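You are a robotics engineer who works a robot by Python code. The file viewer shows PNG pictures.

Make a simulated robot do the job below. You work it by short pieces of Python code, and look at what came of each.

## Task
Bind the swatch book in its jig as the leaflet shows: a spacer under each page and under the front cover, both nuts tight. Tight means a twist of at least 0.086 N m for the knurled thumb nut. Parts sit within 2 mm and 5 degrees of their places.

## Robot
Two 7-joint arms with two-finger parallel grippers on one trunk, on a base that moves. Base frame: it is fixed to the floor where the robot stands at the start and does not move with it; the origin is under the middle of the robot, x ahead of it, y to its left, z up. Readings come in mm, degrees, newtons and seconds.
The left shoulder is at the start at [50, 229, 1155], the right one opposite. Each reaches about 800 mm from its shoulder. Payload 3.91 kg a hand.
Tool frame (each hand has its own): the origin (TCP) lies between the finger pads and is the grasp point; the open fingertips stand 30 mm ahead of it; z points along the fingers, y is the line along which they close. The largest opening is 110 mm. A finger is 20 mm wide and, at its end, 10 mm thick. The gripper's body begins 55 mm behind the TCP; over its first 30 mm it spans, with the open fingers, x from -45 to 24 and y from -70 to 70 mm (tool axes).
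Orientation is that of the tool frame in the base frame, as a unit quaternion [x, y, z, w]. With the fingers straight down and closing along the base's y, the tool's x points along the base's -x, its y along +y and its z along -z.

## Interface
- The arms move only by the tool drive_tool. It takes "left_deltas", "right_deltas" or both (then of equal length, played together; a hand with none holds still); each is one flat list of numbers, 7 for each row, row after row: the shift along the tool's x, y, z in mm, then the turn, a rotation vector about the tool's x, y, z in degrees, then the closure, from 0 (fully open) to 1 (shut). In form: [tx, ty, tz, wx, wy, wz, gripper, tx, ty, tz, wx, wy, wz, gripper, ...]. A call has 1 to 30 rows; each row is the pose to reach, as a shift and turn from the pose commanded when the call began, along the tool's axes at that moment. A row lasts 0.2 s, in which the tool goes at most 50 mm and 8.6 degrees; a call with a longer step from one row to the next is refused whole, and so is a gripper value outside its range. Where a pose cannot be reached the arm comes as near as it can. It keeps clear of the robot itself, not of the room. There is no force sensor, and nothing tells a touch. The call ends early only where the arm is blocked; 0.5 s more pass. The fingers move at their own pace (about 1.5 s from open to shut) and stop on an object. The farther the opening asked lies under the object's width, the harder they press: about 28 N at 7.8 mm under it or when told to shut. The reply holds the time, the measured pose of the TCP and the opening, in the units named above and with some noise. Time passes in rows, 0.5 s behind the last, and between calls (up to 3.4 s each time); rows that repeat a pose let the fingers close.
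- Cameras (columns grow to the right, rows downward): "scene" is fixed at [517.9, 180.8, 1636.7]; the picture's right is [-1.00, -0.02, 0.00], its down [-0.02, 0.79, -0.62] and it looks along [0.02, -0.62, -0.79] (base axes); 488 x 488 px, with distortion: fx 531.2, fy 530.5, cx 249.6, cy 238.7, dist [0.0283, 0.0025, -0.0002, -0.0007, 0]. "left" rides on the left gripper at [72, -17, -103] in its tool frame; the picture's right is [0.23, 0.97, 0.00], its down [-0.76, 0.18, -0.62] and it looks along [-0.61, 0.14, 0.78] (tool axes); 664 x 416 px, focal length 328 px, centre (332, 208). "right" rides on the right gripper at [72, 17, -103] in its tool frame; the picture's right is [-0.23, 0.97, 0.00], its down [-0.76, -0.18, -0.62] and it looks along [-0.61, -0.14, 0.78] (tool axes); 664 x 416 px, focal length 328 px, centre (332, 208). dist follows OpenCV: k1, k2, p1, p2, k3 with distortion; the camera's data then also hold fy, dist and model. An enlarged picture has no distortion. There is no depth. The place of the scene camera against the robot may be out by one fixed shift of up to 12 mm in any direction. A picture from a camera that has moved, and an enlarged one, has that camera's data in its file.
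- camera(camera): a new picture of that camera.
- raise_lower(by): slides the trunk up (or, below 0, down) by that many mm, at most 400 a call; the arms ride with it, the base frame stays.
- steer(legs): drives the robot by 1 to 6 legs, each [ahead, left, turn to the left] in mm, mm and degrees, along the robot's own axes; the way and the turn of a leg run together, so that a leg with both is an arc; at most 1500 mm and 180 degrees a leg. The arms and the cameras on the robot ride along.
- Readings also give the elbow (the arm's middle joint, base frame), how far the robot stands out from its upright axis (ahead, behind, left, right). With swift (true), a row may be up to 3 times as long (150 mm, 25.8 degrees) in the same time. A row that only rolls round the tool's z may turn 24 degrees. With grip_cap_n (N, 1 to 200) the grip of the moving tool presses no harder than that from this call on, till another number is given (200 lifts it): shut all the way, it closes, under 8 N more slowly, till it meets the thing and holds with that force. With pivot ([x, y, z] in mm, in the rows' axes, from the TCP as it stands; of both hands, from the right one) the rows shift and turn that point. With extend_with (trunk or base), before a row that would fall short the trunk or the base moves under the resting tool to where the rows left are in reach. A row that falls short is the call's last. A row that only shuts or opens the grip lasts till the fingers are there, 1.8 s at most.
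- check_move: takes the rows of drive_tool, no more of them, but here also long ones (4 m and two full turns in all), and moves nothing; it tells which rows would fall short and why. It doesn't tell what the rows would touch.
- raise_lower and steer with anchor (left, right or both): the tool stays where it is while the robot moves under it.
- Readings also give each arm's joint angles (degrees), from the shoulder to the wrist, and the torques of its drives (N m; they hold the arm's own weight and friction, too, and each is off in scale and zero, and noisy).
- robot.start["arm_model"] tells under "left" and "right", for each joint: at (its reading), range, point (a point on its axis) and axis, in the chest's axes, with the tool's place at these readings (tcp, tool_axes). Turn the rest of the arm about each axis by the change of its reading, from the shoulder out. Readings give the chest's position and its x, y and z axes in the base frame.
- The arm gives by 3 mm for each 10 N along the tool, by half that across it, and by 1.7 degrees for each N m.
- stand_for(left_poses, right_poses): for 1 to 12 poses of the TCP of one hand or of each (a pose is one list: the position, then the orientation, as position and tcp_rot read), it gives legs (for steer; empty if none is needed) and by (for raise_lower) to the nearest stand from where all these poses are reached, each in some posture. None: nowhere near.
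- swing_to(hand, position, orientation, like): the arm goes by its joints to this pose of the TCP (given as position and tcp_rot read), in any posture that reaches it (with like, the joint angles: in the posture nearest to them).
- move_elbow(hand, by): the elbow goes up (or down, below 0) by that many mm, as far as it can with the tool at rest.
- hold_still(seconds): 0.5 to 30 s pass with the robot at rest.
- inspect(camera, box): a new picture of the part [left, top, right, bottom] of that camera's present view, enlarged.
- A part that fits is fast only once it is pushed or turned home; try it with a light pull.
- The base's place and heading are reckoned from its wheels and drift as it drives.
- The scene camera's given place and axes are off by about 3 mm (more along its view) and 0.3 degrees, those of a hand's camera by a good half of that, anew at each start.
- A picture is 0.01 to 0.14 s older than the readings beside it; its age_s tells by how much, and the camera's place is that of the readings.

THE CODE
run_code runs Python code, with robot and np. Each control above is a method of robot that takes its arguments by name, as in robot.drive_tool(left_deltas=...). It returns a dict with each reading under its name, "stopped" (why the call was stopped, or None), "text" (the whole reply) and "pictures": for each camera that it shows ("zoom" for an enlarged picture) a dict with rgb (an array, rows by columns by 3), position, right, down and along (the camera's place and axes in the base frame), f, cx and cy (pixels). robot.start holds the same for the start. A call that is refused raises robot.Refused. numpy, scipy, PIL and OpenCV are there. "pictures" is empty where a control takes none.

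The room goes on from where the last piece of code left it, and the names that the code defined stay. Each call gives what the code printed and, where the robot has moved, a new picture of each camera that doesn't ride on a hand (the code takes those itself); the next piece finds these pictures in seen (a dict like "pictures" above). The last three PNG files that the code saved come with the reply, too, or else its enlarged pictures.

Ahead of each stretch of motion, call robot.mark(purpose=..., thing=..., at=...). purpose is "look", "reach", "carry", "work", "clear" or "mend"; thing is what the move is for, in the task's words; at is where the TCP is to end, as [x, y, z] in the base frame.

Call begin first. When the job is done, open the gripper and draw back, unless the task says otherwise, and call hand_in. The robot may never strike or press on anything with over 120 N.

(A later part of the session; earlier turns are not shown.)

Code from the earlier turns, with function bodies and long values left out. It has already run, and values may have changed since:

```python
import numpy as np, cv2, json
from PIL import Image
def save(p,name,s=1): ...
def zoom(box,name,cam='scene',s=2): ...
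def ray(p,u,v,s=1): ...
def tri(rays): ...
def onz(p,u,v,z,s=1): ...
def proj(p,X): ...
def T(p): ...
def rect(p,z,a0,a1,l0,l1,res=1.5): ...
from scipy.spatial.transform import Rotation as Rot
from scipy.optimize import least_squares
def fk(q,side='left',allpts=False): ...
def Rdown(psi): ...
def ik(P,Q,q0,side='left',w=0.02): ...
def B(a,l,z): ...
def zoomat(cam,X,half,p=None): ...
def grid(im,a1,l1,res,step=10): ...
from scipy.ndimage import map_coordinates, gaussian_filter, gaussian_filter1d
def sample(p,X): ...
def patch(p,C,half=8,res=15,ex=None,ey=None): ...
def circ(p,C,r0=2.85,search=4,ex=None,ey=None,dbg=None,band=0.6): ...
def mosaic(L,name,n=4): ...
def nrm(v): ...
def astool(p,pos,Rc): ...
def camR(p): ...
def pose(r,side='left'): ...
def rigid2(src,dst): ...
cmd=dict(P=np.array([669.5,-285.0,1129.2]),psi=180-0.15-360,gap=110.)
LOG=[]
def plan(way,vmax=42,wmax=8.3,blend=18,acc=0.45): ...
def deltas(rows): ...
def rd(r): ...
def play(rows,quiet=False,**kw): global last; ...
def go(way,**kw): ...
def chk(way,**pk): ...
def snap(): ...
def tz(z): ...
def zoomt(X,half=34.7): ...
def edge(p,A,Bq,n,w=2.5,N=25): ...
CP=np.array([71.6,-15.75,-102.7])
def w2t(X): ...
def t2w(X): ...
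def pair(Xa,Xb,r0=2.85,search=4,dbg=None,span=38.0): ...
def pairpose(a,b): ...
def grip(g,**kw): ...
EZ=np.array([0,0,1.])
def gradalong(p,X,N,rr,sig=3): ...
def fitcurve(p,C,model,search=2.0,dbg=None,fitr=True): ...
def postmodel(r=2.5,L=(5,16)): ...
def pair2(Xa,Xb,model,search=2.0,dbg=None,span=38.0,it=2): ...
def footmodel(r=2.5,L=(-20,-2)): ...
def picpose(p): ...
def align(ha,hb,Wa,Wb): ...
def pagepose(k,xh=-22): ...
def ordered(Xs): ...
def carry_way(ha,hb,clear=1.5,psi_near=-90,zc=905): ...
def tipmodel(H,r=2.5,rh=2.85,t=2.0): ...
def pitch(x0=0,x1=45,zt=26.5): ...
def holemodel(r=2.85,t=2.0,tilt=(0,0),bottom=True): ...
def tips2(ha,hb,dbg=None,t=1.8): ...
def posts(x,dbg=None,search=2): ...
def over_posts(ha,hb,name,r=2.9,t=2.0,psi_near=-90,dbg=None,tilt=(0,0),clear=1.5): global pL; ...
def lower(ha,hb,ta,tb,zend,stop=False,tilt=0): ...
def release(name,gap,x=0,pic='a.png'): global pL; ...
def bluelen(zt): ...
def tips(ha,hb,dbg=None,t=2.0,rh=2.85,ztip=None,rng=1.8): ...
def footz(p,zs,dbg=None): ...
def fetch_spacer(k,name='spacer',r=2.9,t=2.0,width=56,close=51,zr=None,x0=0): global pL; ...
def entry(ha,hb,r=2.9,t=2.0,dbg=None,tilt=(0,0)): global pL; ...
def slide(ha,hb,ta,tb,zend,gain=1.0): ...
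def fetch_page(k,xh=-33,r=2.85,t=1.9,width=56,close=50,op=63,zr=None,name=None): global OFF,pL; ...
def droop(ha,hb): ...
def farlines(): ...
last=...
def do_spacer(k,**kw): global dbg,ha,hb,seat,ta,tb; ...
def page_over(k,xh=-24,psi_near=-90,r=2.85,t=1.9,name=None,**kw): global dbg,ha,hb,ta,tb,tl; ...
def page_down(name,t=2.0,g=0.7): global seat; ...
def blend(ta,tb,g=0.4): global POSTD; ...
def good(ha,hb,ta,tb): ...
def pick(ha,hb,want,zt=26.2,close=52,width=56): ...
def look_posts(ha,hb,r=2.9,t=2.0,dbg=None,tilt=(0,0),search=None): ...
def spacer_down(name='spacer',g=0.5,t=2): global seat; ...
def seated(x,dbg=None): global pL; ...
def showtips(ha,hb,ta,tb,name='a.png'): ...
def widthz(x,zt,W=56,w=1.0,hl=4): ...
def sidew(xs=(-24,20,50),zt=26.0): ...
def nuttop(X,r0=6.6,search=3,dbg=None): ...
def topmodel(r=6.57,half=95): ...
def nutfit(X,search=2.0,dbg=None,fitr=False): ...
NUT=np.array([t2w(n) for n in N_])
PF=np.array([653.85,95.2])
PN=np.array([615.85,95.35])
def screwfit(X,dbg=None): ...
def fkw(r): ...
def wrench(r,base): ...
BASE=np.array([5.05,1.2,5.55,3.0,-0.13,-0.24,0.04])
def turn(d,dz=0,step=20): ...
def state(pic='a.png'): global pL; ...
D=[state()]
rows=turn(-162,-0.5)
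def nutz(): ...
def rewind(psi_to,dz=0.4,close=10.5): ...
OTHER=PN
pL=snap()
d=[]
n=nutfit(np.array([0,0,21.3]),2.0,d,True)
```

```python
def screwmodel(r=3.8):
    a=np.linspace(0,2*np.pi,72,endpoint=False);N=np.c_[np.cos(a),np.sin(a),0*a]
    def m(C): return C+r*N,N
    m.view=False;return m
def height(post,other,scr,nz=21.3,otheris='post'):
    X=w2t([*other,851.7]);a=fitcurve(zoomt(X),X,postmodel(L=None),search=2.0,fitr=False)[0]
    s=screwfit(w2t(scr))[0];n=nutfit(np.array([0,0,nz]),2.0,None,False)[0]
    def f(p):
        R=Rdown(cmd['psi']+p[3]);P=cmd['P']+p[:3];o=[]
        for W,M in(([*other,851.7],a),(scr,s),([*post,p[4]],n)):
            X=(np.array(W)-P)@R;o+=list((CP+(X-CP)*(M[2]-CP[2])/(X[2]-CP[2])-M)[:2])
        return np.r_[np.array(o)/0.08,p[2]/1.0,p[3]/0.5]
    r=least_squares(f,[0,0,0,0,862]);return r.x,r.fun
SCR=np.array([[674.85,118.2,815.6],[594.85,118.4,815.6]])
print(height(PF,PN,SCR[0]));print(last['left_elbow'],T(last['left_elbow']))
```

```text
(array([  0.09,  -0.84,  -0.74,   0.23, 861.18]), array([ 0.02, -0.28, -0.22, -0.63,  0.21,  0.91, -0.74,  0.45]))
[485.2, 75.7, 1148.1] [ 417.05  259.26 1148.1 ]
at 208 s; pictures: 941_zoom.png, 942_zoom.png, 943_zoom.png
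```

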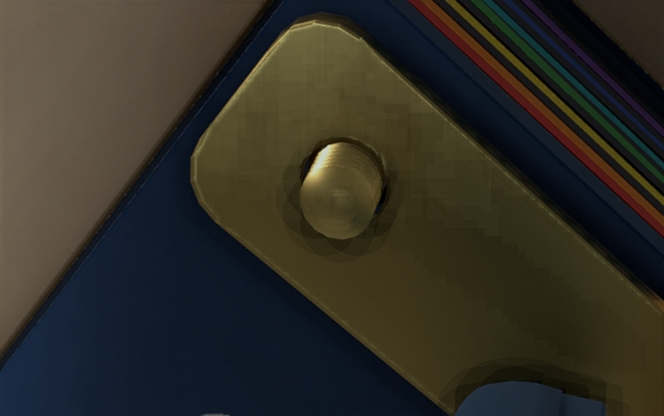

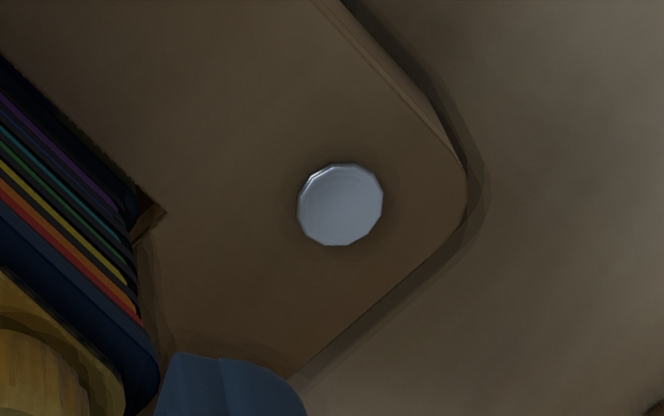

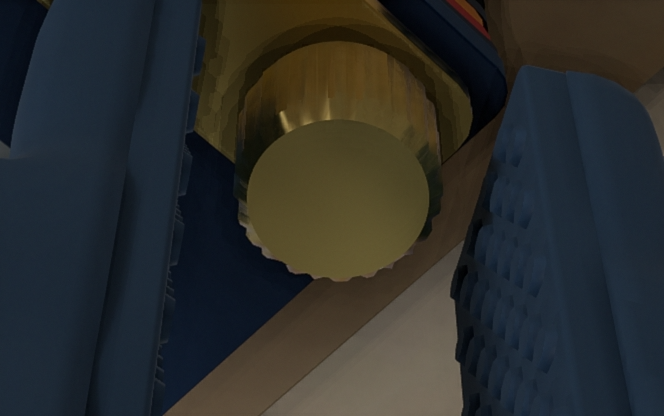

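```python
def stroke(d,dz,close=None,shift=None):
    pre=[]
    if close is not None:
        P0=cmd['P'].copy();g0=cmd['gap']
        if shift is not None: cmd['P']=t2w(shift);pre.append(np.r_[cmd['P'],cmd['psi'],g0])
        cmd['gap']=close;pre.append(np.r_[cmd['P'],cmd['psi'],close]);rows=turn(d,dz);cmd['P']=P0;cmd['gap']=g0
        rows=np.vstack([pre,rows])
    else: rows=turn(d,dz)
    play(rows)
stroke(-160,-0.35,close=10.5,shift=[0.4,0.15,0])
D=[d[0],state()]
if abs(last['left_joint torques'][6]-0.04)<0.09:
    stroke(-162,-0.35);D.append(state())
mosaic(D,'b.png',3)
```

```text
t 210.6 n 11 cmd [653.78  95.62 882.75] -40.0 err [ 2.78 -0.85  1.35] -0.18 tilt [-0.1   0.13] gap 14.0 q [56.7, 84.4, -74.3, 121.5, -102.1, 77.0, -1.9] chest [ 319.3  -275.43 1166.9 ] None
  fk err [ 2.5  -0.21 -0.83] F [ 0.42 -0.27 -1.75] tq [4.94, 6.63, 5.87, 3.08, -0.05, -0.28, 0.03] gap 14.0
  nut (array([ 0.48,  0.03, 21.3 ]), np.float64(0.04), 0.008, 0.84)
t 213.0 n 10 cmd [653.78  95.62 882.4 ] -202.0 err [ 1.47 -1.08  0.7 ] 0.08 tilt [0.11 0.12] gap 14.0 q [58.5, 84.6, -76.6, 121.5, -102.2, 76.2, -163.6] chest [ 319.39 -276.16 1168.8 ] None
  fk err [ 2.19 -0.7  -0.25] F [ 0.76 -0.84 -1.5 ] tq [4.64, 6.61, 5.66, 3.36, -0.19, -0.13, -0.01] gap 14.0
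  nut (array([ 0.44,  0.05, 21.3 ]), np.float64(0.06), 0.023, 0.89)
at 215 s; pictures: scene, a.png, b.png
```

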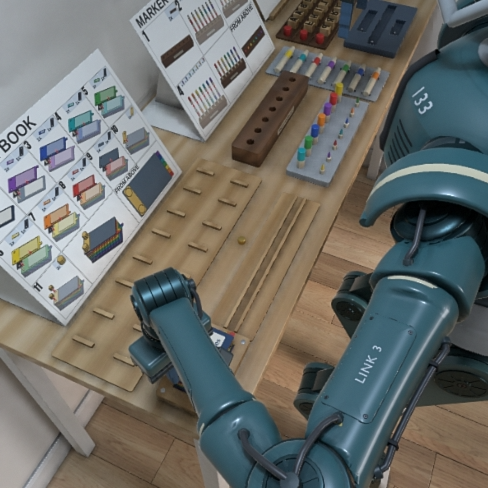

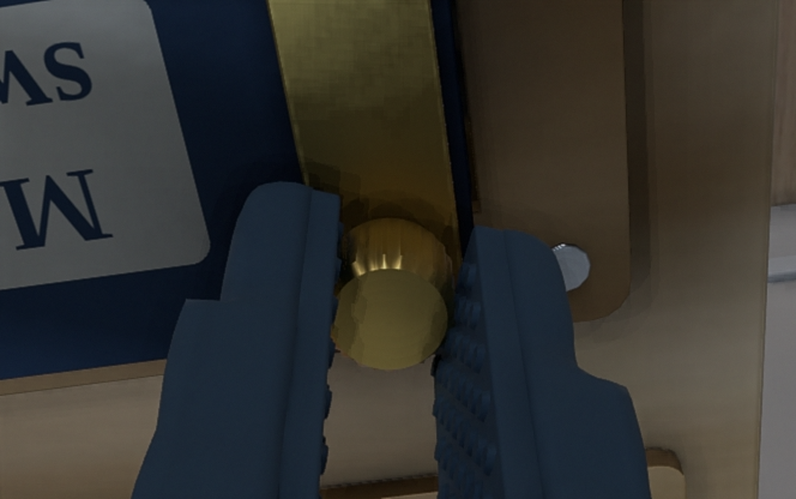

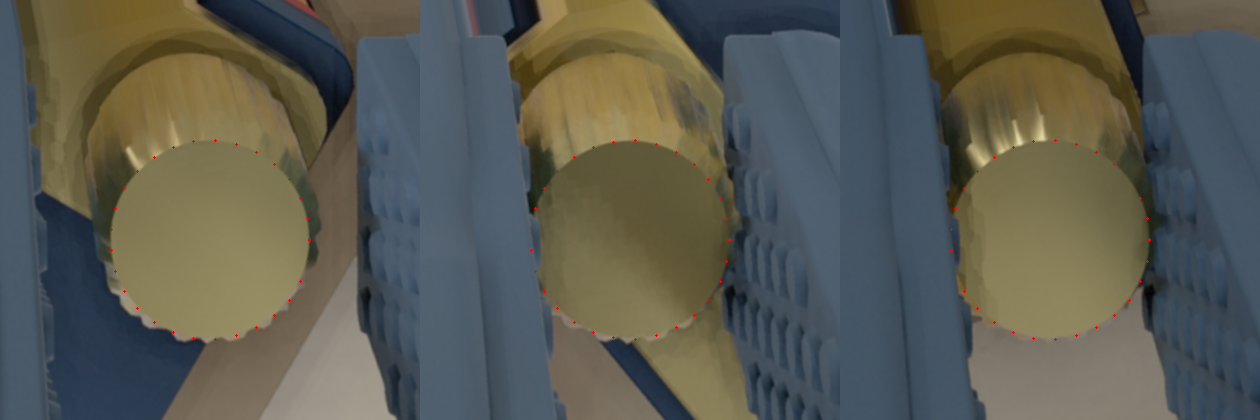

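```python
rewind(120,dz=0.0)
pL=snap();d=[];n=nutfit(np.array([0,0,21.3]),2.0,d,True);print('nut',n,last['left_joint torques']);print(height(PF,PN,SCR[0]));save(zoomt(np.array([8,0,30.]),65),'a.png',1.5)
```

```text
t 223.3 n 16 cmd [653.78  95.62 882.4 ] 120.0 err [ 3.74 -1.31  0.1 ] 0.13 tilt [0.14 0.07] gap 22.1 q [52.4, 84.2, -70.0, 121.3, -102.4, 77.0, 158.3] chest [ 319.3 -276.2 1168.8] None
nut (array([ 0.55, -0.62, 21.3 ]), np.float64(0.07), 0.008, 0.98) [4.8, 7.61, 5.44, 3.36, -0.17, -0.26, 0.05]
(array([  1.02,  -0.86,  -1.33,   0.42, 860.11]), array([-0.02, -0.31, -0.24, -0.91,  0.26,  1.22, -1.33,  0.83]))
at 223 s; pictures: scene, a.png
```

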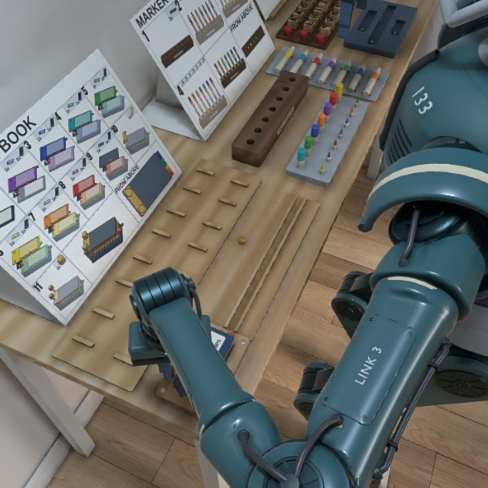

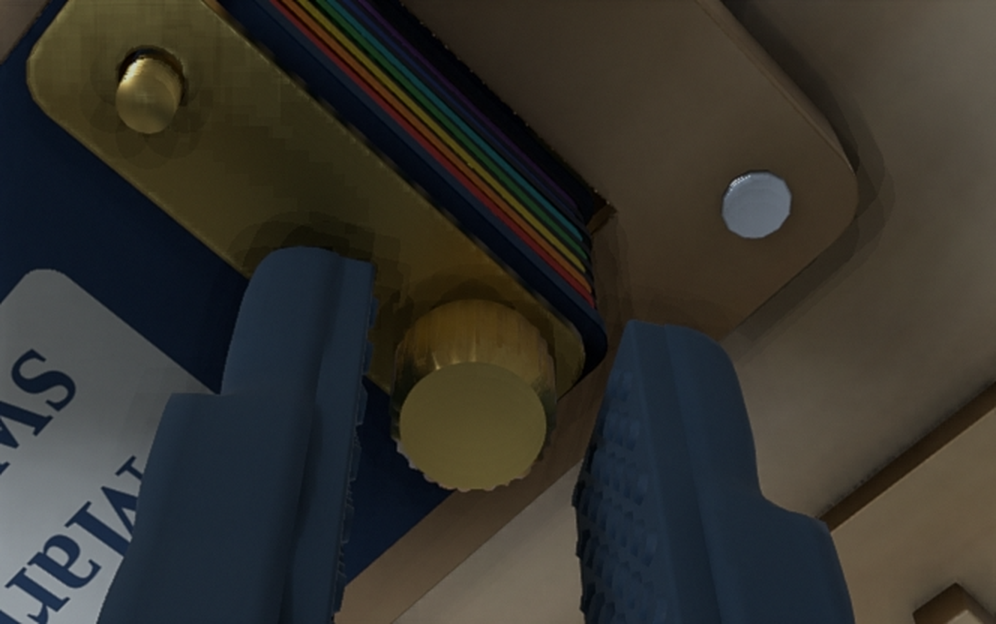

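```python
def knurl(C=None,show=False):
    C=nutfit(np.array([0,0,21.3]),1.5)[0] if C is None else C
    z=zoomt(C);a=np.radians(np.linspace(-42,50,400));out=[]
    U=np.c_[-np.cos(a),np.sin(a),0*a]
    V=np.mean([np.log(sample(z,C+r*U+1.25*EZ)+8) for r in(7.35,7.5,7.65)],0);V=V-gaussian_filter1d(V,30,axis=0,mode='nearest')
    w=np.hanning(400)[:,None]
    if show: print([(n,round(float(np.linalg.norm((V*w*np.exp(1j*n*a)[:,None]).sum(0))),1)) for n in range(16,38,2)])
    F=(V*w*np.exp(1j*24*a)[:,None]).sum(0);f=F[2]-F[0]
    return round(float(np.degrees(np.angle(f))/24),2),round(float(abs(f)),2)
print(knurl(show=True))
stroke(-70,-0.1,close=10.5,shift=[0.3,-0.25,0.0]);D=[d[0],state()];print(knurl())
for i in range(3):
    if last['left_joint torques'][6]<-0.055: break
    stroke(-80,-0.1);D.append(state());print(knurl())
mosaic(D,'b.png',3)
```

```text
[(16, 15.2), (18, 12.1), (20, 6.3), (22, 21.5), (24, 32.0), (26, 28.8), (28, 16.9), (30, 9.5), (32, 6.9), (34, 3.8), (36, 7.5)]
(2.67, 4.12)
t 225.2 n 7 cmd [653.41  95.76 882.3 ] 50.0 err [ 2.6  -0.46  0.2 ] -0.07 tilt [-0.07  0.09] gap 14.4 q [51.0, 84.2, -68.7, 121.4, -102.6, 77.2, 87.9] chest [ 319.3 -276.2 1168.7] None
  fk err [ 2.43 -0.86 -0.69] F [ 0.42 -0.79 -2.19] tq [4.88, 6.87, 6.0, 3.07, -0.16, -0.21, 0.01] gap 14.4
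  nut (array([ 0.39,  0.06, 21.3 ]), np.float64(0.05), 0.009, 0.87)
(0.79, 13.16)
t 230.4 n 5 cmd [653.41  95.76 882.2 ] -30.0 err [ 2.68 -0.64  1.  ] 0.02 tilt [0. 0.] gap 14.4 q [49.7, 84.3, -67.3, 121.4, -102.6, 77.1, 7.9] chest [ 319.39 -276.16 1168.7 ] None
  fk err [ 2.93 -0.43 -0.24] F [ 0.75 -0.61 -2.09] tq [4.66, 7.18, 5.88, 3.16, -0.08, -0.19, 0.0] gap 14.4
  nut (array([ 0.36,  0.04, 21.3 ]), np.float64(0.08), 0.008, 0.82)
(6.97, 1.18)
t 235.7 n 5 cmd [653.41  95.76 882.1 ] -110.0 err [ 2.86 -0.56  0.9 ] -0.12 tilt [0. 0.] gap 14.4 q [48.5, 84.2, -66.1, 121.3, -102.6, 77.2, -72.3] chest [ 319.3 -276.2 1168.8] None
  fk err [ 2.79 -0.59 -0.57] F [ 0.72 -0.67 -1.77] tq [4.88, 7.25, 5.68, 3.11, -0.09, -0.19, -0.02] gap 14.4
  nut (array([ 0.41,  0.07, 21.3 ]), np.float64(0.03), 0.01, 0.89)
(2.32, 0.72)
t 240.8 n 5 cmd [653.41  95.76 882.  ] -190.0 err [ 2.77 -0.6   0.9 ] -0.13 tilt [ 0.13 -0.1 ] gap 14.4 q [54.4, 84.5, -72.5, 121.3, -102.3, 76.3, -152.2] chest [ 318.84 -275.63 1169.4 ] None
  fk err [ 2.05 -0.01 -0.53] F [ 0.94 -0.89 -2.48] tq [4.84, 6.77, 5.91, 3.16, -0.12, -0.1, 0.04] gap 14.4
  nut (array([ 0.42,  0.08, 21.3 ]), np.float64(0.02), 0.02, 0.89)
(1.3, 2.89)
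at 244 s; pictures: scene, a.png, b.png
```

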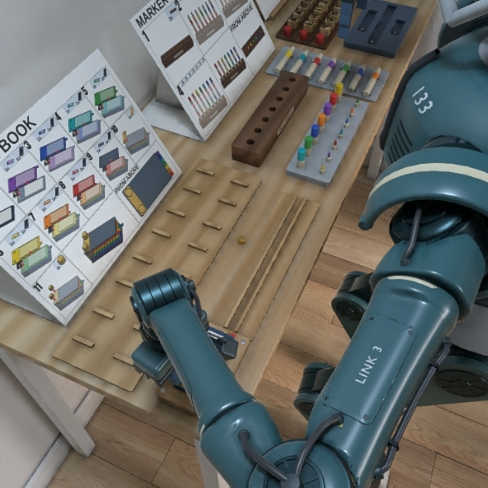

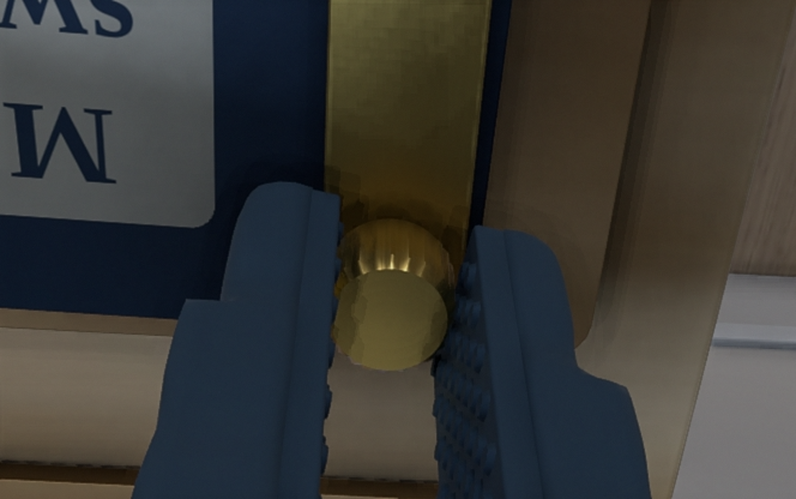

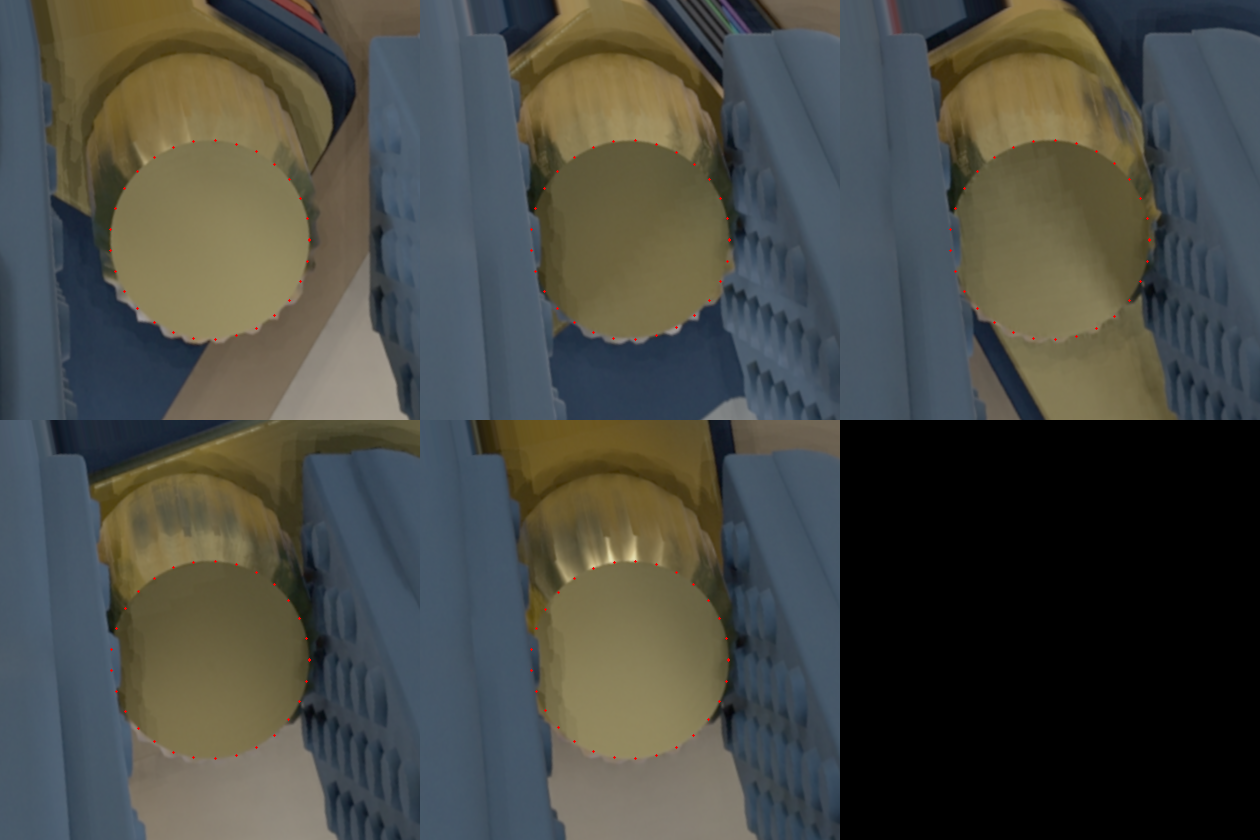

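```python
out=[]
for P_ in D:
    a=np.radians(np.linspace(-60,60,960));r=np.linspace(6.3,8.2,110)
    mx=(210+15*r[:,None]*np.sin(a)).astype(np.float32);my=(240+15*r[:,None]*np.cos(a)).astype(np.float32)
    u=cv2.remap(P_,mx-0.5,my-0.5,cv2.INTER_CUBIC).astype(float);u=np.clip((u-u.mean((0,1)))*3+128,0,255).astype(np.uint8);u[:,::120]=(255,0,0);out.append(u)
Image.fromarray(np.vstack(out)).save('a.png')
```

```text
at 244 s; pictures: a.png
```

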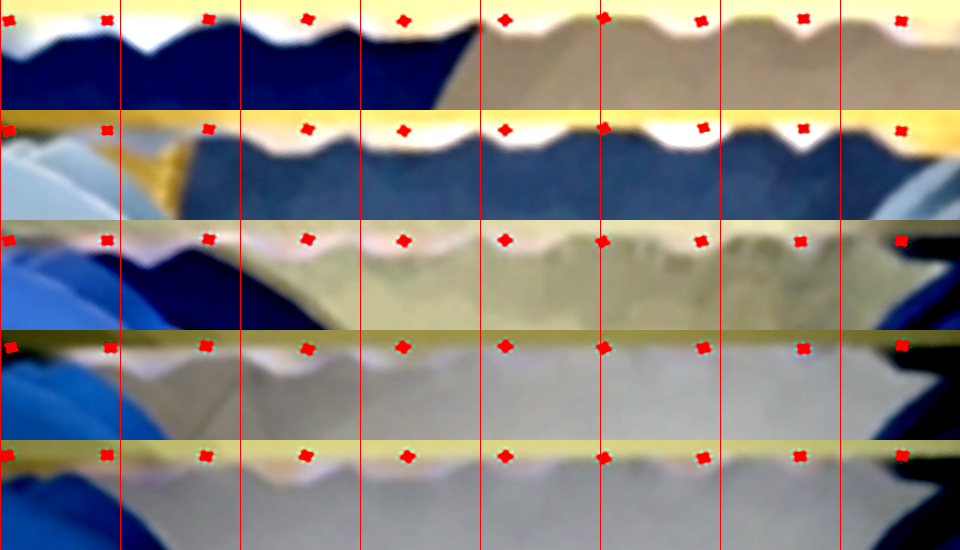

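```python
def unwrap(Ps,name):
    out=[]
    for P_ in Ps:
        a=np.radians(np.linspace(-60,60,960));r=np.linspace(6.3,8.2,110)
        mx=(210+15*r[:,None]*np.sin(a)).astype(np.float32);my=(240+15*r[:,None]*np.cos(a)).astype(np.float32)
        u=cv2.remap(P_,mx-0.5,my-0.5,cv2.INTER_CUBIC).astype(float);u=np.clip((u-u.mean((0,1)))*3+128,0,255).astype(np.uint8);u[:,::120]=(255,0,0);out.append(u)
    Image.fromarray(np.vstack(out)).save(name)
rewind(120,dz=0.0)
pL=snap();d=[];n=nutfit(np.array([0,0,21.3]),2.0,d,True);print('nut',n,last['left_joint torques'],wrench(last,BASE));print(height(PF,PN,SCR[0]));save(zoomt(np.array([8,0,30.]),65),'a.png',1.5)
```

```text
t 252.3 n 16 cmd [653.41  95.76 882.  ] 120.0 err [ 2.4  -0.76  1.3 ] -0.03 tilt [ 0.43 -0.15] gap 22.3 q [46.9, 84.2, -64.8, 121.5, -103.1, 76.8, 158.1] chest [ 319.46 -276.56 1171.8 ] None
nut (array([ 0.6 ,  0.28, 21.3 ]), np.float64(0.04), 0.009, 0.97) [4.7, 7.7, 5.89, 3.38, -0.06, -0.14, 0.04] [ 1.1  -0.64 -2.73]
(array([  0.31,  -0.83,  -0.32,   0.32, 859.58]), array([-0.29,  0.83,  0.65,  0.75, -0.36, -1.59, -0.32,  0.63]))
at 252 s; pictures: scene, a.png
```

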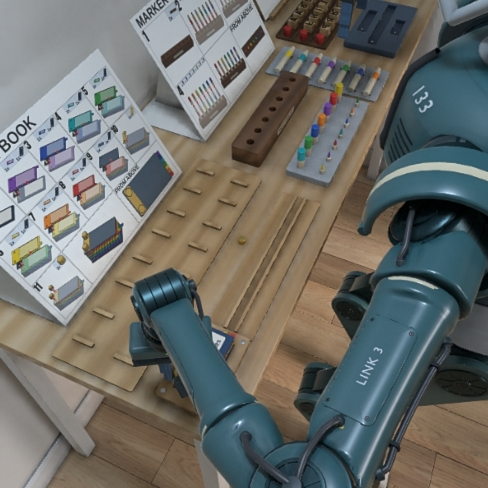

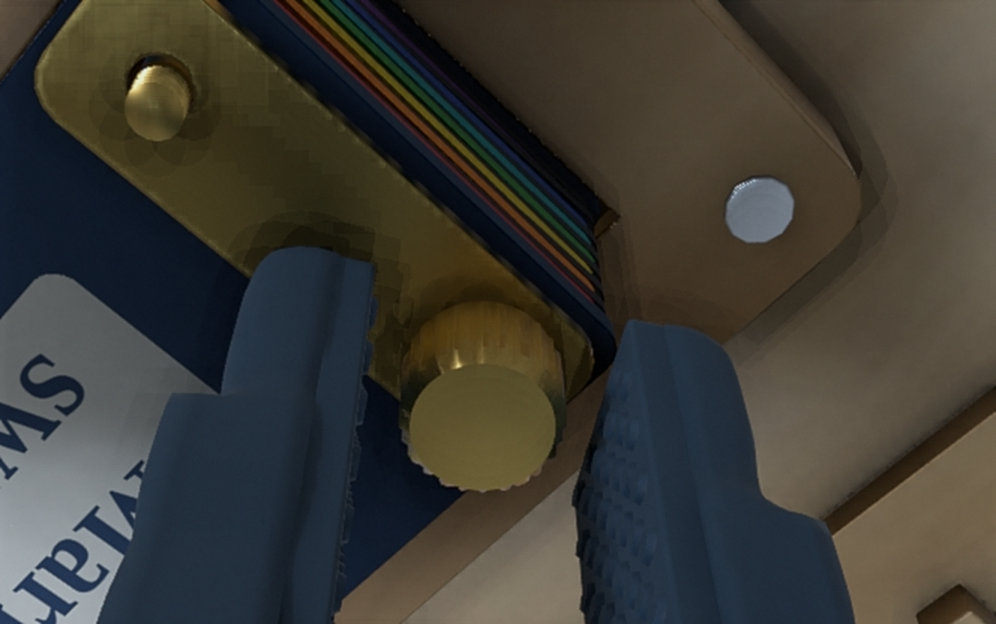

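```python
BASE=np.array(last['left_joint torques'])
stroke(-60,-0.1,close=10.5,shift=[0.2,0.1,0.0]);D=[d[0],state()]
for i in range(3):
    if last['left_joint torques'][6]<-0.04: break
    stroke(-85,-0.15);D.append(state())
unwrap(D,'b.png')
```

```text
t 254.0 n 6 cmd [653.4   95.98 881.9 ] 60.0 err [ 3.05 -0.93  1.2 ] -0.17 tilt [-0.25 -0.07] gap 14.2 q [46.2, 83.8, -63.9, 121.0, -102.8, 77.5, 97.6] chest [ 319.37 -276.6  1171.8 ] None
  fk err [ 2.89 -1.27  0.66] F [-0.17 -0.25  0.36] tq [4.74, 7.52, 5.84, 3.16, -0.11, -0.13, 0.0] gap 14.2
  nut (array([ 0.58, -0.01, 21.3 ]), np.float64(0.05), 0.017, 0.8)
t 258.2 n 6 cmd [653.4   95.98 881.75] -25.0 err [2.17 0.11 0.35] -0.41 tilt [-0.12 -0.11] gap 14.2 q [45.2, 83.8, -62.9, 121.0, -102.9, 77.4, 12.5] chest [ 319.46 -276.56 1171.9 ] None
  fk err [ 3.38 -1.22  0.68] F [-0.27 -0.45 -0.11] tq [5.36, 7.61, 5.84, 3.07, -0.15, -0.12, -0.01] gap 14.2
  nut (array([ 0.61, -0.02, 21.3 ]), np.float64(0.04), 0.009, 0.82)
t 262.4 n 6 cmd [653.4   95.98 881.6 ] -110.0 err [1.76 0.05 0.3 ] -0.08 tilt [-0.    0.16] gap 14.2 q [44.4, 83.8, -62.1, 121.2, -103.2, 77.6, -72.2] chest [ 319.46 -276.56 1171.8 ] None
  fk err [ 2.73 -1.21  0.77] F [-0.2   0.01  0.66] tq [4.71, 7.68, 5.73, 3.25, -0.07, -0.18, 0.01] gap 14.2
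  nut (array([ 0.61,  0.01, 21.3 ]), np.float64(0.04), 0.009, 0.82)
t 264.2 n 6 cmd [653.4   95.98 881.45] -195.0 err [ 1.84 -0.14  0.25] -0.07 tilt [0.23 0.02] gap 14.2 q [43.7, 83.8, -61.4, 121.2, -103.3, 77.4, -157.2] chest [ 319.37 -276.6  1171.8 ] None
  fk err [ 3.1  -1.41  0.77] F [-0.51 -0.2   0.01] tq [4.92, 8.25, 6.02, 3.13, -0.13, -0.22, 0.0] gap 14.2
  nut (array([ 0.69,  0.05, 21.3 ]), np.float64(-0.03), 0.023, 0.87)
at 265 s; pictures: scene, a.png, b.png
```

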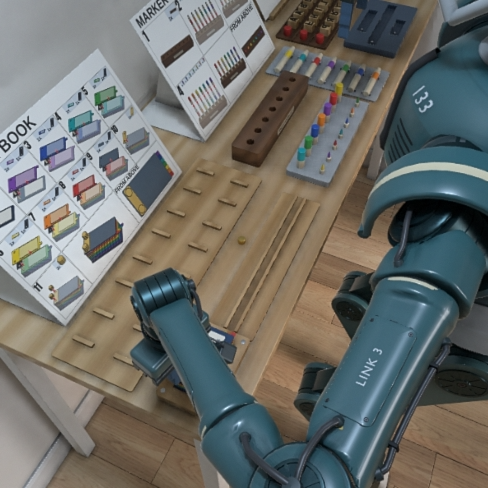

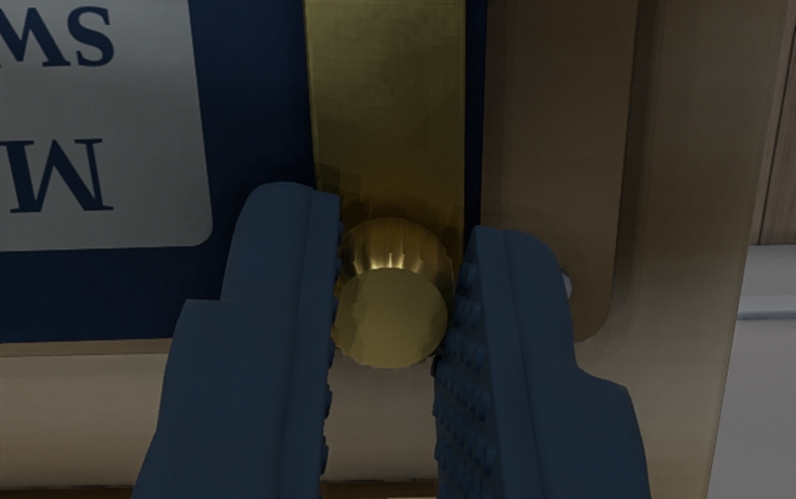

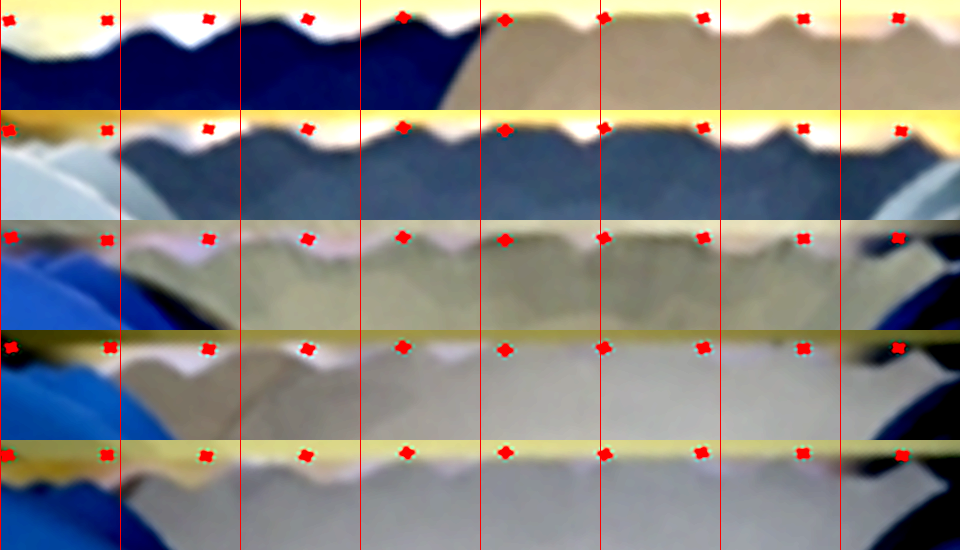

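```python
rewind(120,dz=0.0)
pL=snap();d=[];n=nutfit(np.array([0,0,21.3]),2.0,d,True);print('nut',n,last['left_joint torques']);print(height(PF,PN,SCR[0]));save(zoomt(np.array([8,0,30.]),65),'c.png',1.5)
BASE=np.array(last['left_joint torques'])
stroke(-80,-0.1,close=10.5,shift=[0.2,0.0,0.0]);D=[d[0],state()]
unwrap(D,'b.png')
```

```text
t 268.9 n 16 cmd [653.4   95.98 881.45] 120.0 err [ 1.92 -0.32  0.65] -0.11 tilt [0.04 0.11] gap 22.1 q [45.4, 83.9, -63.2, 121.4, -103.1, 77.5, 158.0] chest [ 319.33 -276.51 1171.7 ] None
nut (array([ 0.8 ,  0.61, 21.3 ]), np.float64(0.01), 0.008, 0.98) [4.73, 8.17, 5.91, 2.92, -0.13, -0.21, 0.0]
(array([ -0.02,  -1.39,  -0.34,   0.36, 858.88]), array([-0.13,  0.14,  0.16, -0.01, -0.03, -0.13, -0.34,  0.73]))
t 271.0 n 7 cmd [653.3   96.15 881.35] 40.0 err [ 3.66 -1.54  0.05] -0.09 tilt [ 0.16 -0.04] gap 14.2 q [44.4, 83.9, -62.1, 121.2, -103.1, 77.3, 77.7] chest [ 319.46 -276.56 1171.7 ] None
  fk err [ 3.15 -1.39  1.1 ] F [ 0.65 -0.06  0.28] tq [4.64, 8.05, 5.53, 3.14, -0.09, -0.08, -0.03] gap 14.2
  nut (array([ 0.56, -0.04, 21.3 ]), np.float64(-0.01), 0.009, 0.84)
at 271 s; pictures: scene, c.png, a.png, b.png
```

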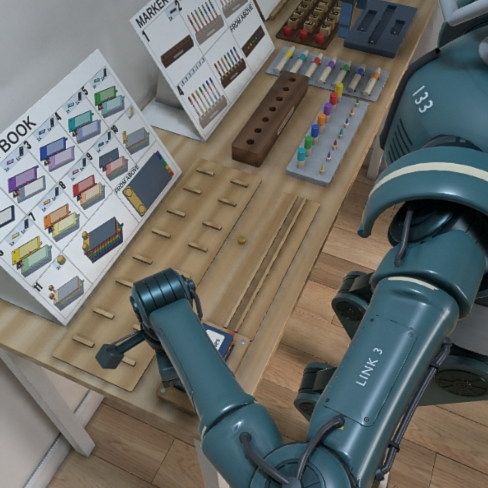

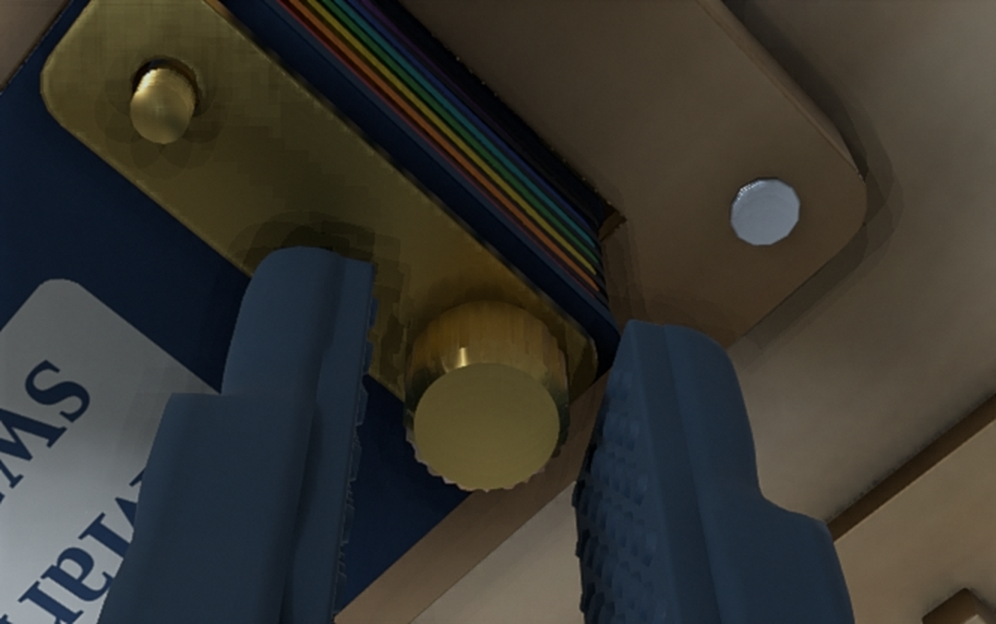

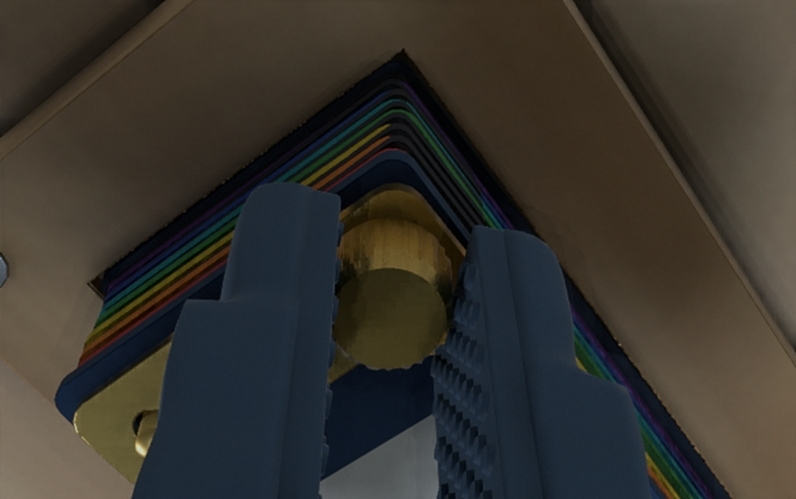

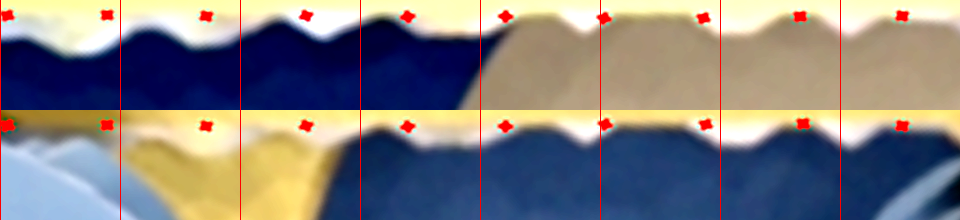

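```python
for i in range(3):
    stroke(-79,-0.12);D.append(state())
    if last['left_joint torques'][6]<-0.06: break
unwrap(D,'b.png')
```

```text
t 272.5 n 5 cmd [653.3   96.15 881.23] -39.0 err [ 3.33 -1.79  0.17] -0.26 tilt [ 0.23 -0.03] gap 14.2 q [43.6, 84.0, -61.3, 121.3, -103.1, 77.2, -1.3] chest [ 319.46 -276.56 1171.7 ] None
  fk err [ 2.9  -1.42  1.31] F [ 0.42  0.16 -0.13] tq [4.99, 9.02, 5.57, 3.32, -0.09, -0.18, -0.02] gap 14.2
  nut (array([ 0.55, -0.07, 21.3 ]), np.float64(0.01), 0.022, 0.8)
t 273.8 n 5 cmd [653.3   96.15 881.11] -118.0 err [ 3.31 -2.01 -0.11] -0.21 tilt [-0.09 -0.24] gap 14.2 q [42.9, 83.7, -60.6, 121.1, -103.0, 77.6, -80.5] chest [ 319.46 -276.56 1171.7 ] None
  fk err [ 2.5  -2.06  0.55] F [ 0.63 -0.21 -0.15] tq [4.81, 8.0, 5.67, 3.02, -0.1, -0.06, -0.01] gap 14.2
  nut (array([ 0.59, -0.06, 21.3 ]), np.float64(-0.0), 0.008, 0.84)
t 275.3 n 5 cmd [653.3   96.15 880.99] -197.0 err [ 3.38 -1.66 -0.09] -0.13 tilt [-0.23 -0.01] gap 14.6 q [45.6, 83.7, -63.9, 120.8, -103.2, 76.9, -159.4] chest [ 319.37 -275.84 1173.7 ] None
  fk err [ 2.99 -0.62  0.08] F [ 0.24  0.15 -0.34] tq [4.77, 7.58, 5.94, 3.07, -0.09, -0.17, -0.09] gap 14.6
  nut (array([-0.03, -0.06, 21.3 ]), np.float64(0.01), 0.02, 0.92)
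at 275 s; pictures: scene, a.png, b.png
```

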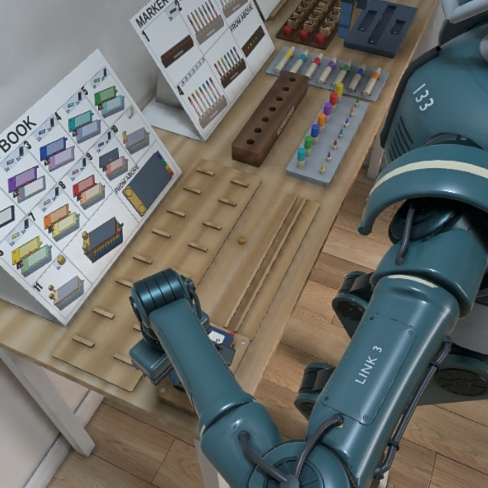

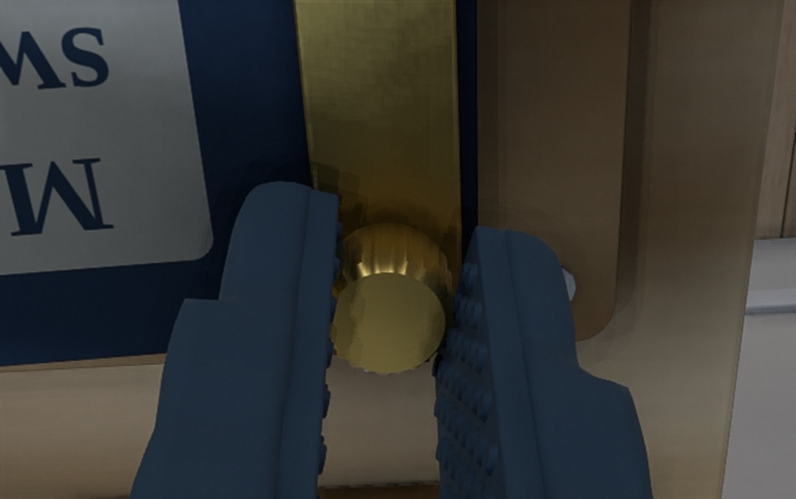

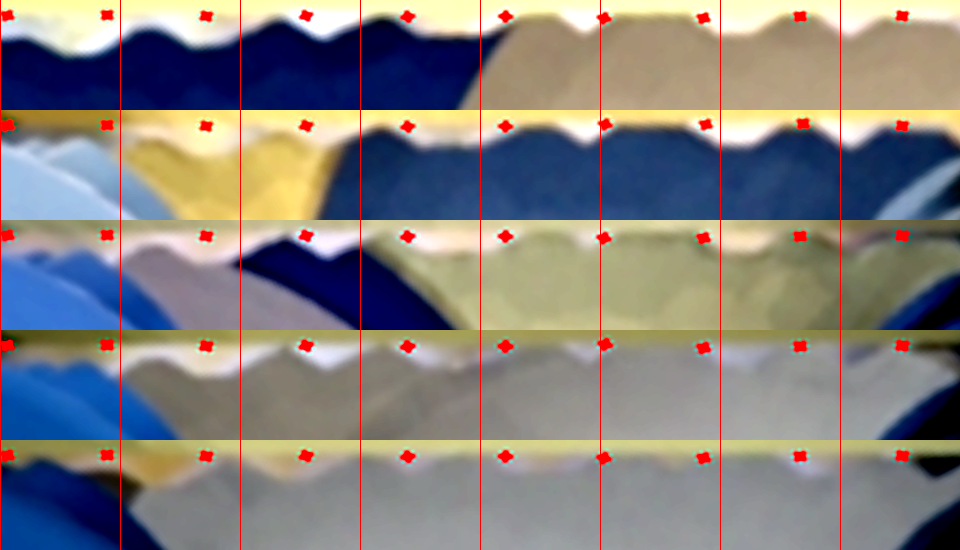

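```python
free=np.array([l[5]['left_joint torques'][6] for l in LOG[:95]]);print('zero',free.mean().round(3),free.std().round(3),len(free))
def tq(n=4):
    global last
    v=[last['left_joint torques'][6]]
    for i in range(n): last=robot.hold_still(seconds=0.5);v.append(last['left_joint torques'][6])
    print('  q7 torque',v,'twist',round(free.mean()-np.mean(v),3),'q7',last['left_joint angles'][6]);return v
tq(4)
```

```text
zero 0.034 0.033 95
  q7 torque [-0.09, 0.01, 0.0, 0.01, 0.02] twist 0.044 q7 -159.3
at 277 s; pictures: scene
```

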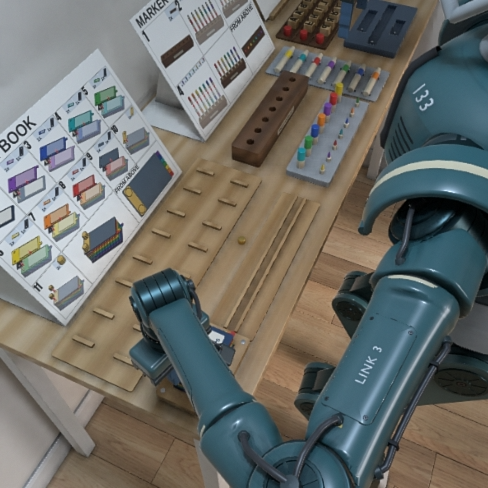

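```python
D=[state()]
g=np.r_[cmd['P'],cmd['psi'],7.0];rows=np.array([g,g+[0,0,0,-9.5,0]])
print(robot.check_move(left_deltas=deltas(rows))['text'])
play(rows);D.append(state());unwrap(D,'b.png');mosaic(D,'c.png',2)
```

```text
fk err [ 2.95 -0.53  0.08] F [ 0.22  0.71 -0.3 ] tq [5.21, 7.74, 5.73, 3.33, -0.01, -0.26, 0.02] gap 14.5
  nut (array([-0.01, -0.06, 21.3 ]), np.float64(-0.01), 0.023, 0.89)
every row is in reach
t 278.1 n 2 cmd [653.3   96.15 880.99] -206.5 err [ 3.47 -1.62 -0.09] 0.21 tilt [-0.11  0.  ] gap 14.0 q [45.5, 83.7, -63.8, 120.8, -103.2, 76.9, -168.4] chest [ 319.42 -275.71 1173.7 ] None
  fk err [ 3.01 -0.48  0.06] F [ 0.23  0.56 -0.31] tq [4.82, 7.52, 5.89, 3.3, -0.04, -0.23, -0.11] gap 14.0
  nut (array([-0.05, -0.08, 21.3 ]), np.float64(0.02), 0.022, 0.87)
at 278 s; pictures: scene, a.png, b.png, c.png
```

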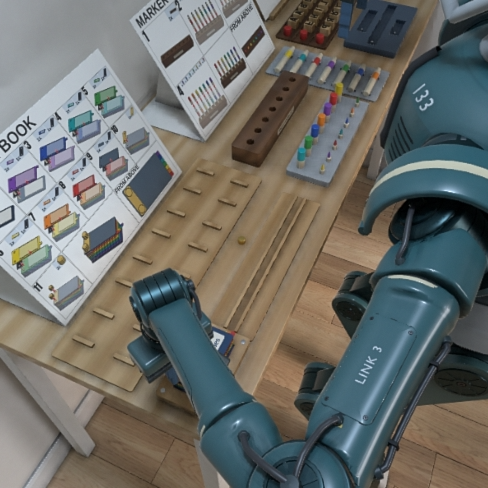

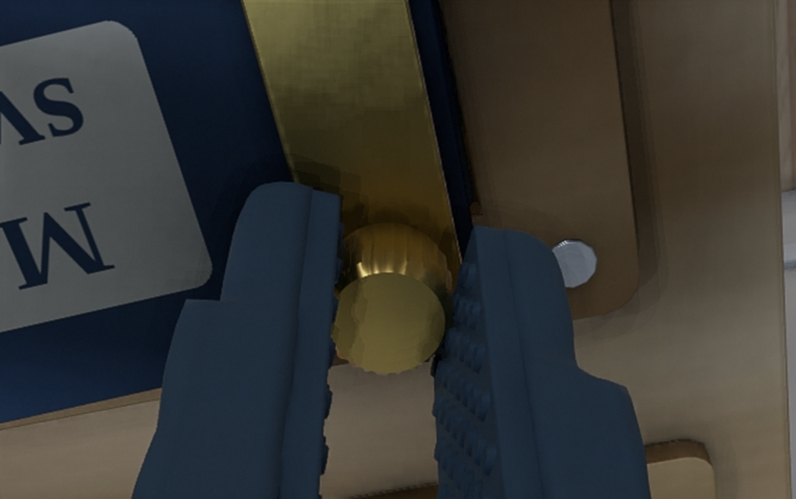

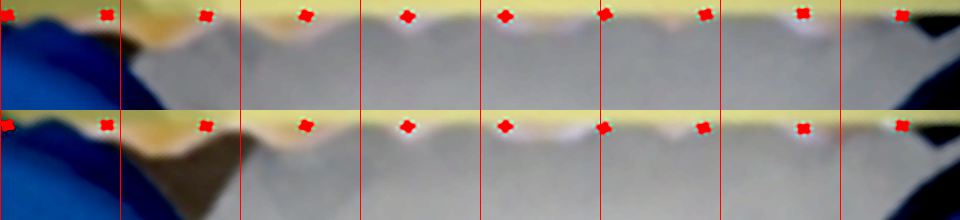

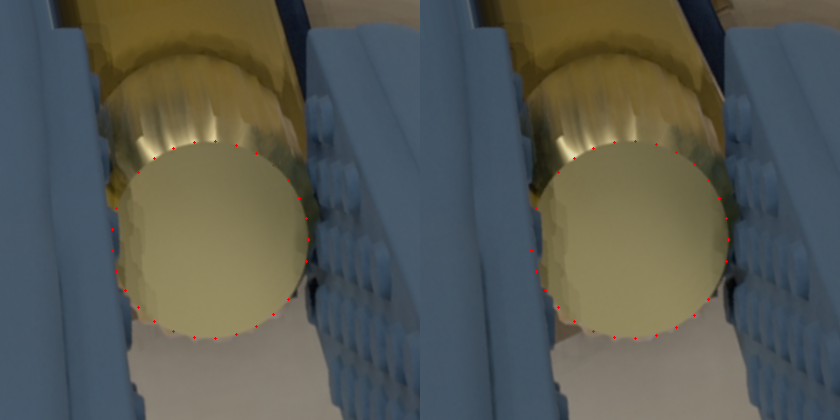

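```python
g=np.r_[cmd['P'],cmd['psi']-2.8,7.0]
print(robot.check_move(left_deltas=deltas([g]))['text'])
play([g]);D.append(state());tq(2);unwrap(D,'b.png')
```

```text
every row is in reach
t 278.6 n 1 cmd [653.3   96.15 880.99] -209.3 err [ 3.52 -1.49 -0.09] 0.35 tilt [-0.23 -0.1 ] gap 14.0 q [45.5, 83.7, -63.8, 120.8, -103.2, 76.9, -171.2] chest [ 319.46 -275.8  1173.7 ] None
  fk err [ 3.05 -0.57  0.06] F [ 0.21  0.34 -0.2 ] tq [4.81, 7.85, 5.84, 3.24, -0.08, -0.21, -0.09] gap 14.0
  nut (array([-0.04, -0.08, 21.3 ]), np.float64(0.02), 0.022, 0.89)
  q7 torque [-0.09, -0.02, -0.01] twist 0.074 q7 -171.4
at 280 s; pictures: scene, a.png, b.png
```

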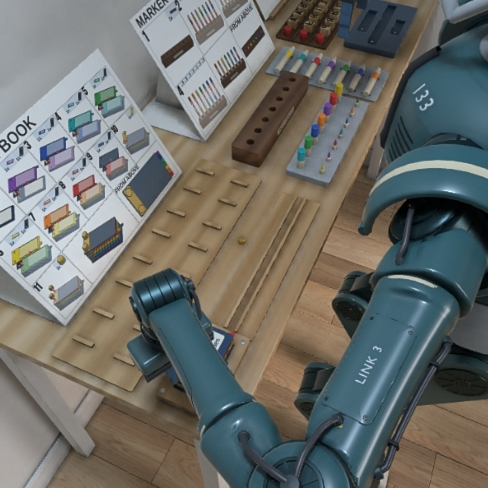

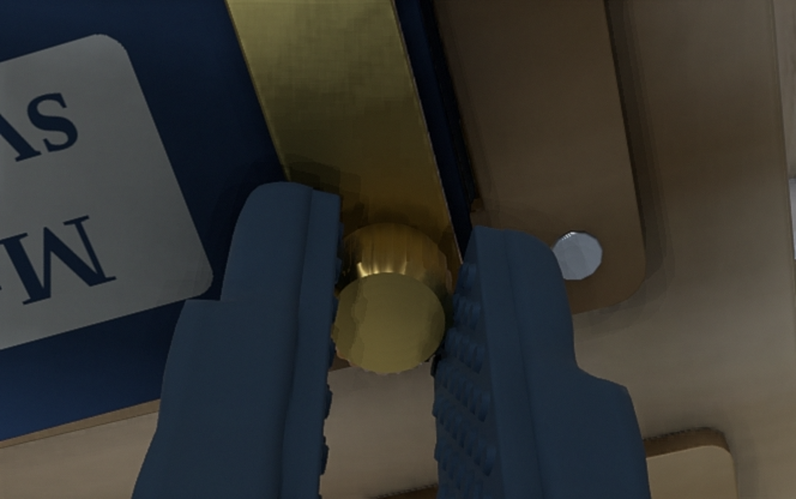

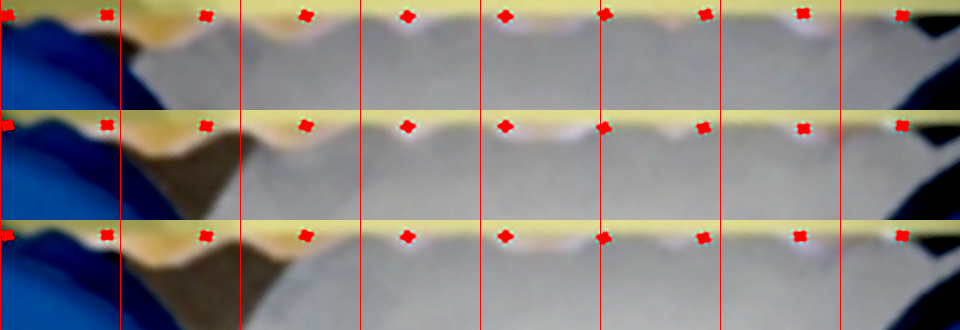

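```python
robot.mark(purpose='clear',thing='knurled thumb nut',at=list(B(cmd['P'][0],cmd['P'][1],905)))
grip(25)
pL=snap();save(zoomt(np.array([8,0,30.]),65),'c.png',1.3)
P=cmd['P'].copy();c=NUT[1]
way=[(P[0],P[1],910,cmd['psi'],25,28,10),(c[0],c[1],884,-45,25,42,16),(c[0],c[1],853,-45,25,12)]
rows=plan(way,wmax=8.55);txt=robot.check_move(left_deltas=deltas(rows))['text'];print(len(rows),txt);assert 'every row' in txt
robot.mark(purpose='reach',thing='second knurled thumb nut',at=list(B(c[0],c[1],833)))
play(rows)
pL=snap();dbg=[];n=nutfit(w2t(c),3,dbg,True);print(n,t2w(n[0]));save(pL,'a.png',1.2);mosaic(dbg,'b.png',1)
```

```text
t 280.3 n 1 cmd [653.3   96.15 880.99] -209.3 err [ 3.56 -1.58 -0.09] -0.32 tilt [-0.13 -0.22] gap 25.4 q [45.5, 83.7, -63.8, 120.8, -103.2, 76.9, -171.8] chest [ 319.37 -275.84 1173.7 ] None
23 every row is in reach
t 285.3 n 23 cmd [ 691.64 -215.53  853.  ] -45.0 err [ 2.21 -0.21  1.4 ] -0.24 tilt [-0.36 -0.05] gap 25.4 q [55.8, 26.2, -75.7, 109.0, -119.3, 97.5, 32.0] chest [ 318.33 -276.72 1170.7 ] None
(array([ 1.77,  0.63, 41.84]), np.float64(-0.05), 0.008, 1.0) [ 692.45 -217.22  811.16]
at 285 s; pictures: scene, c.png, a.png, b.png
```

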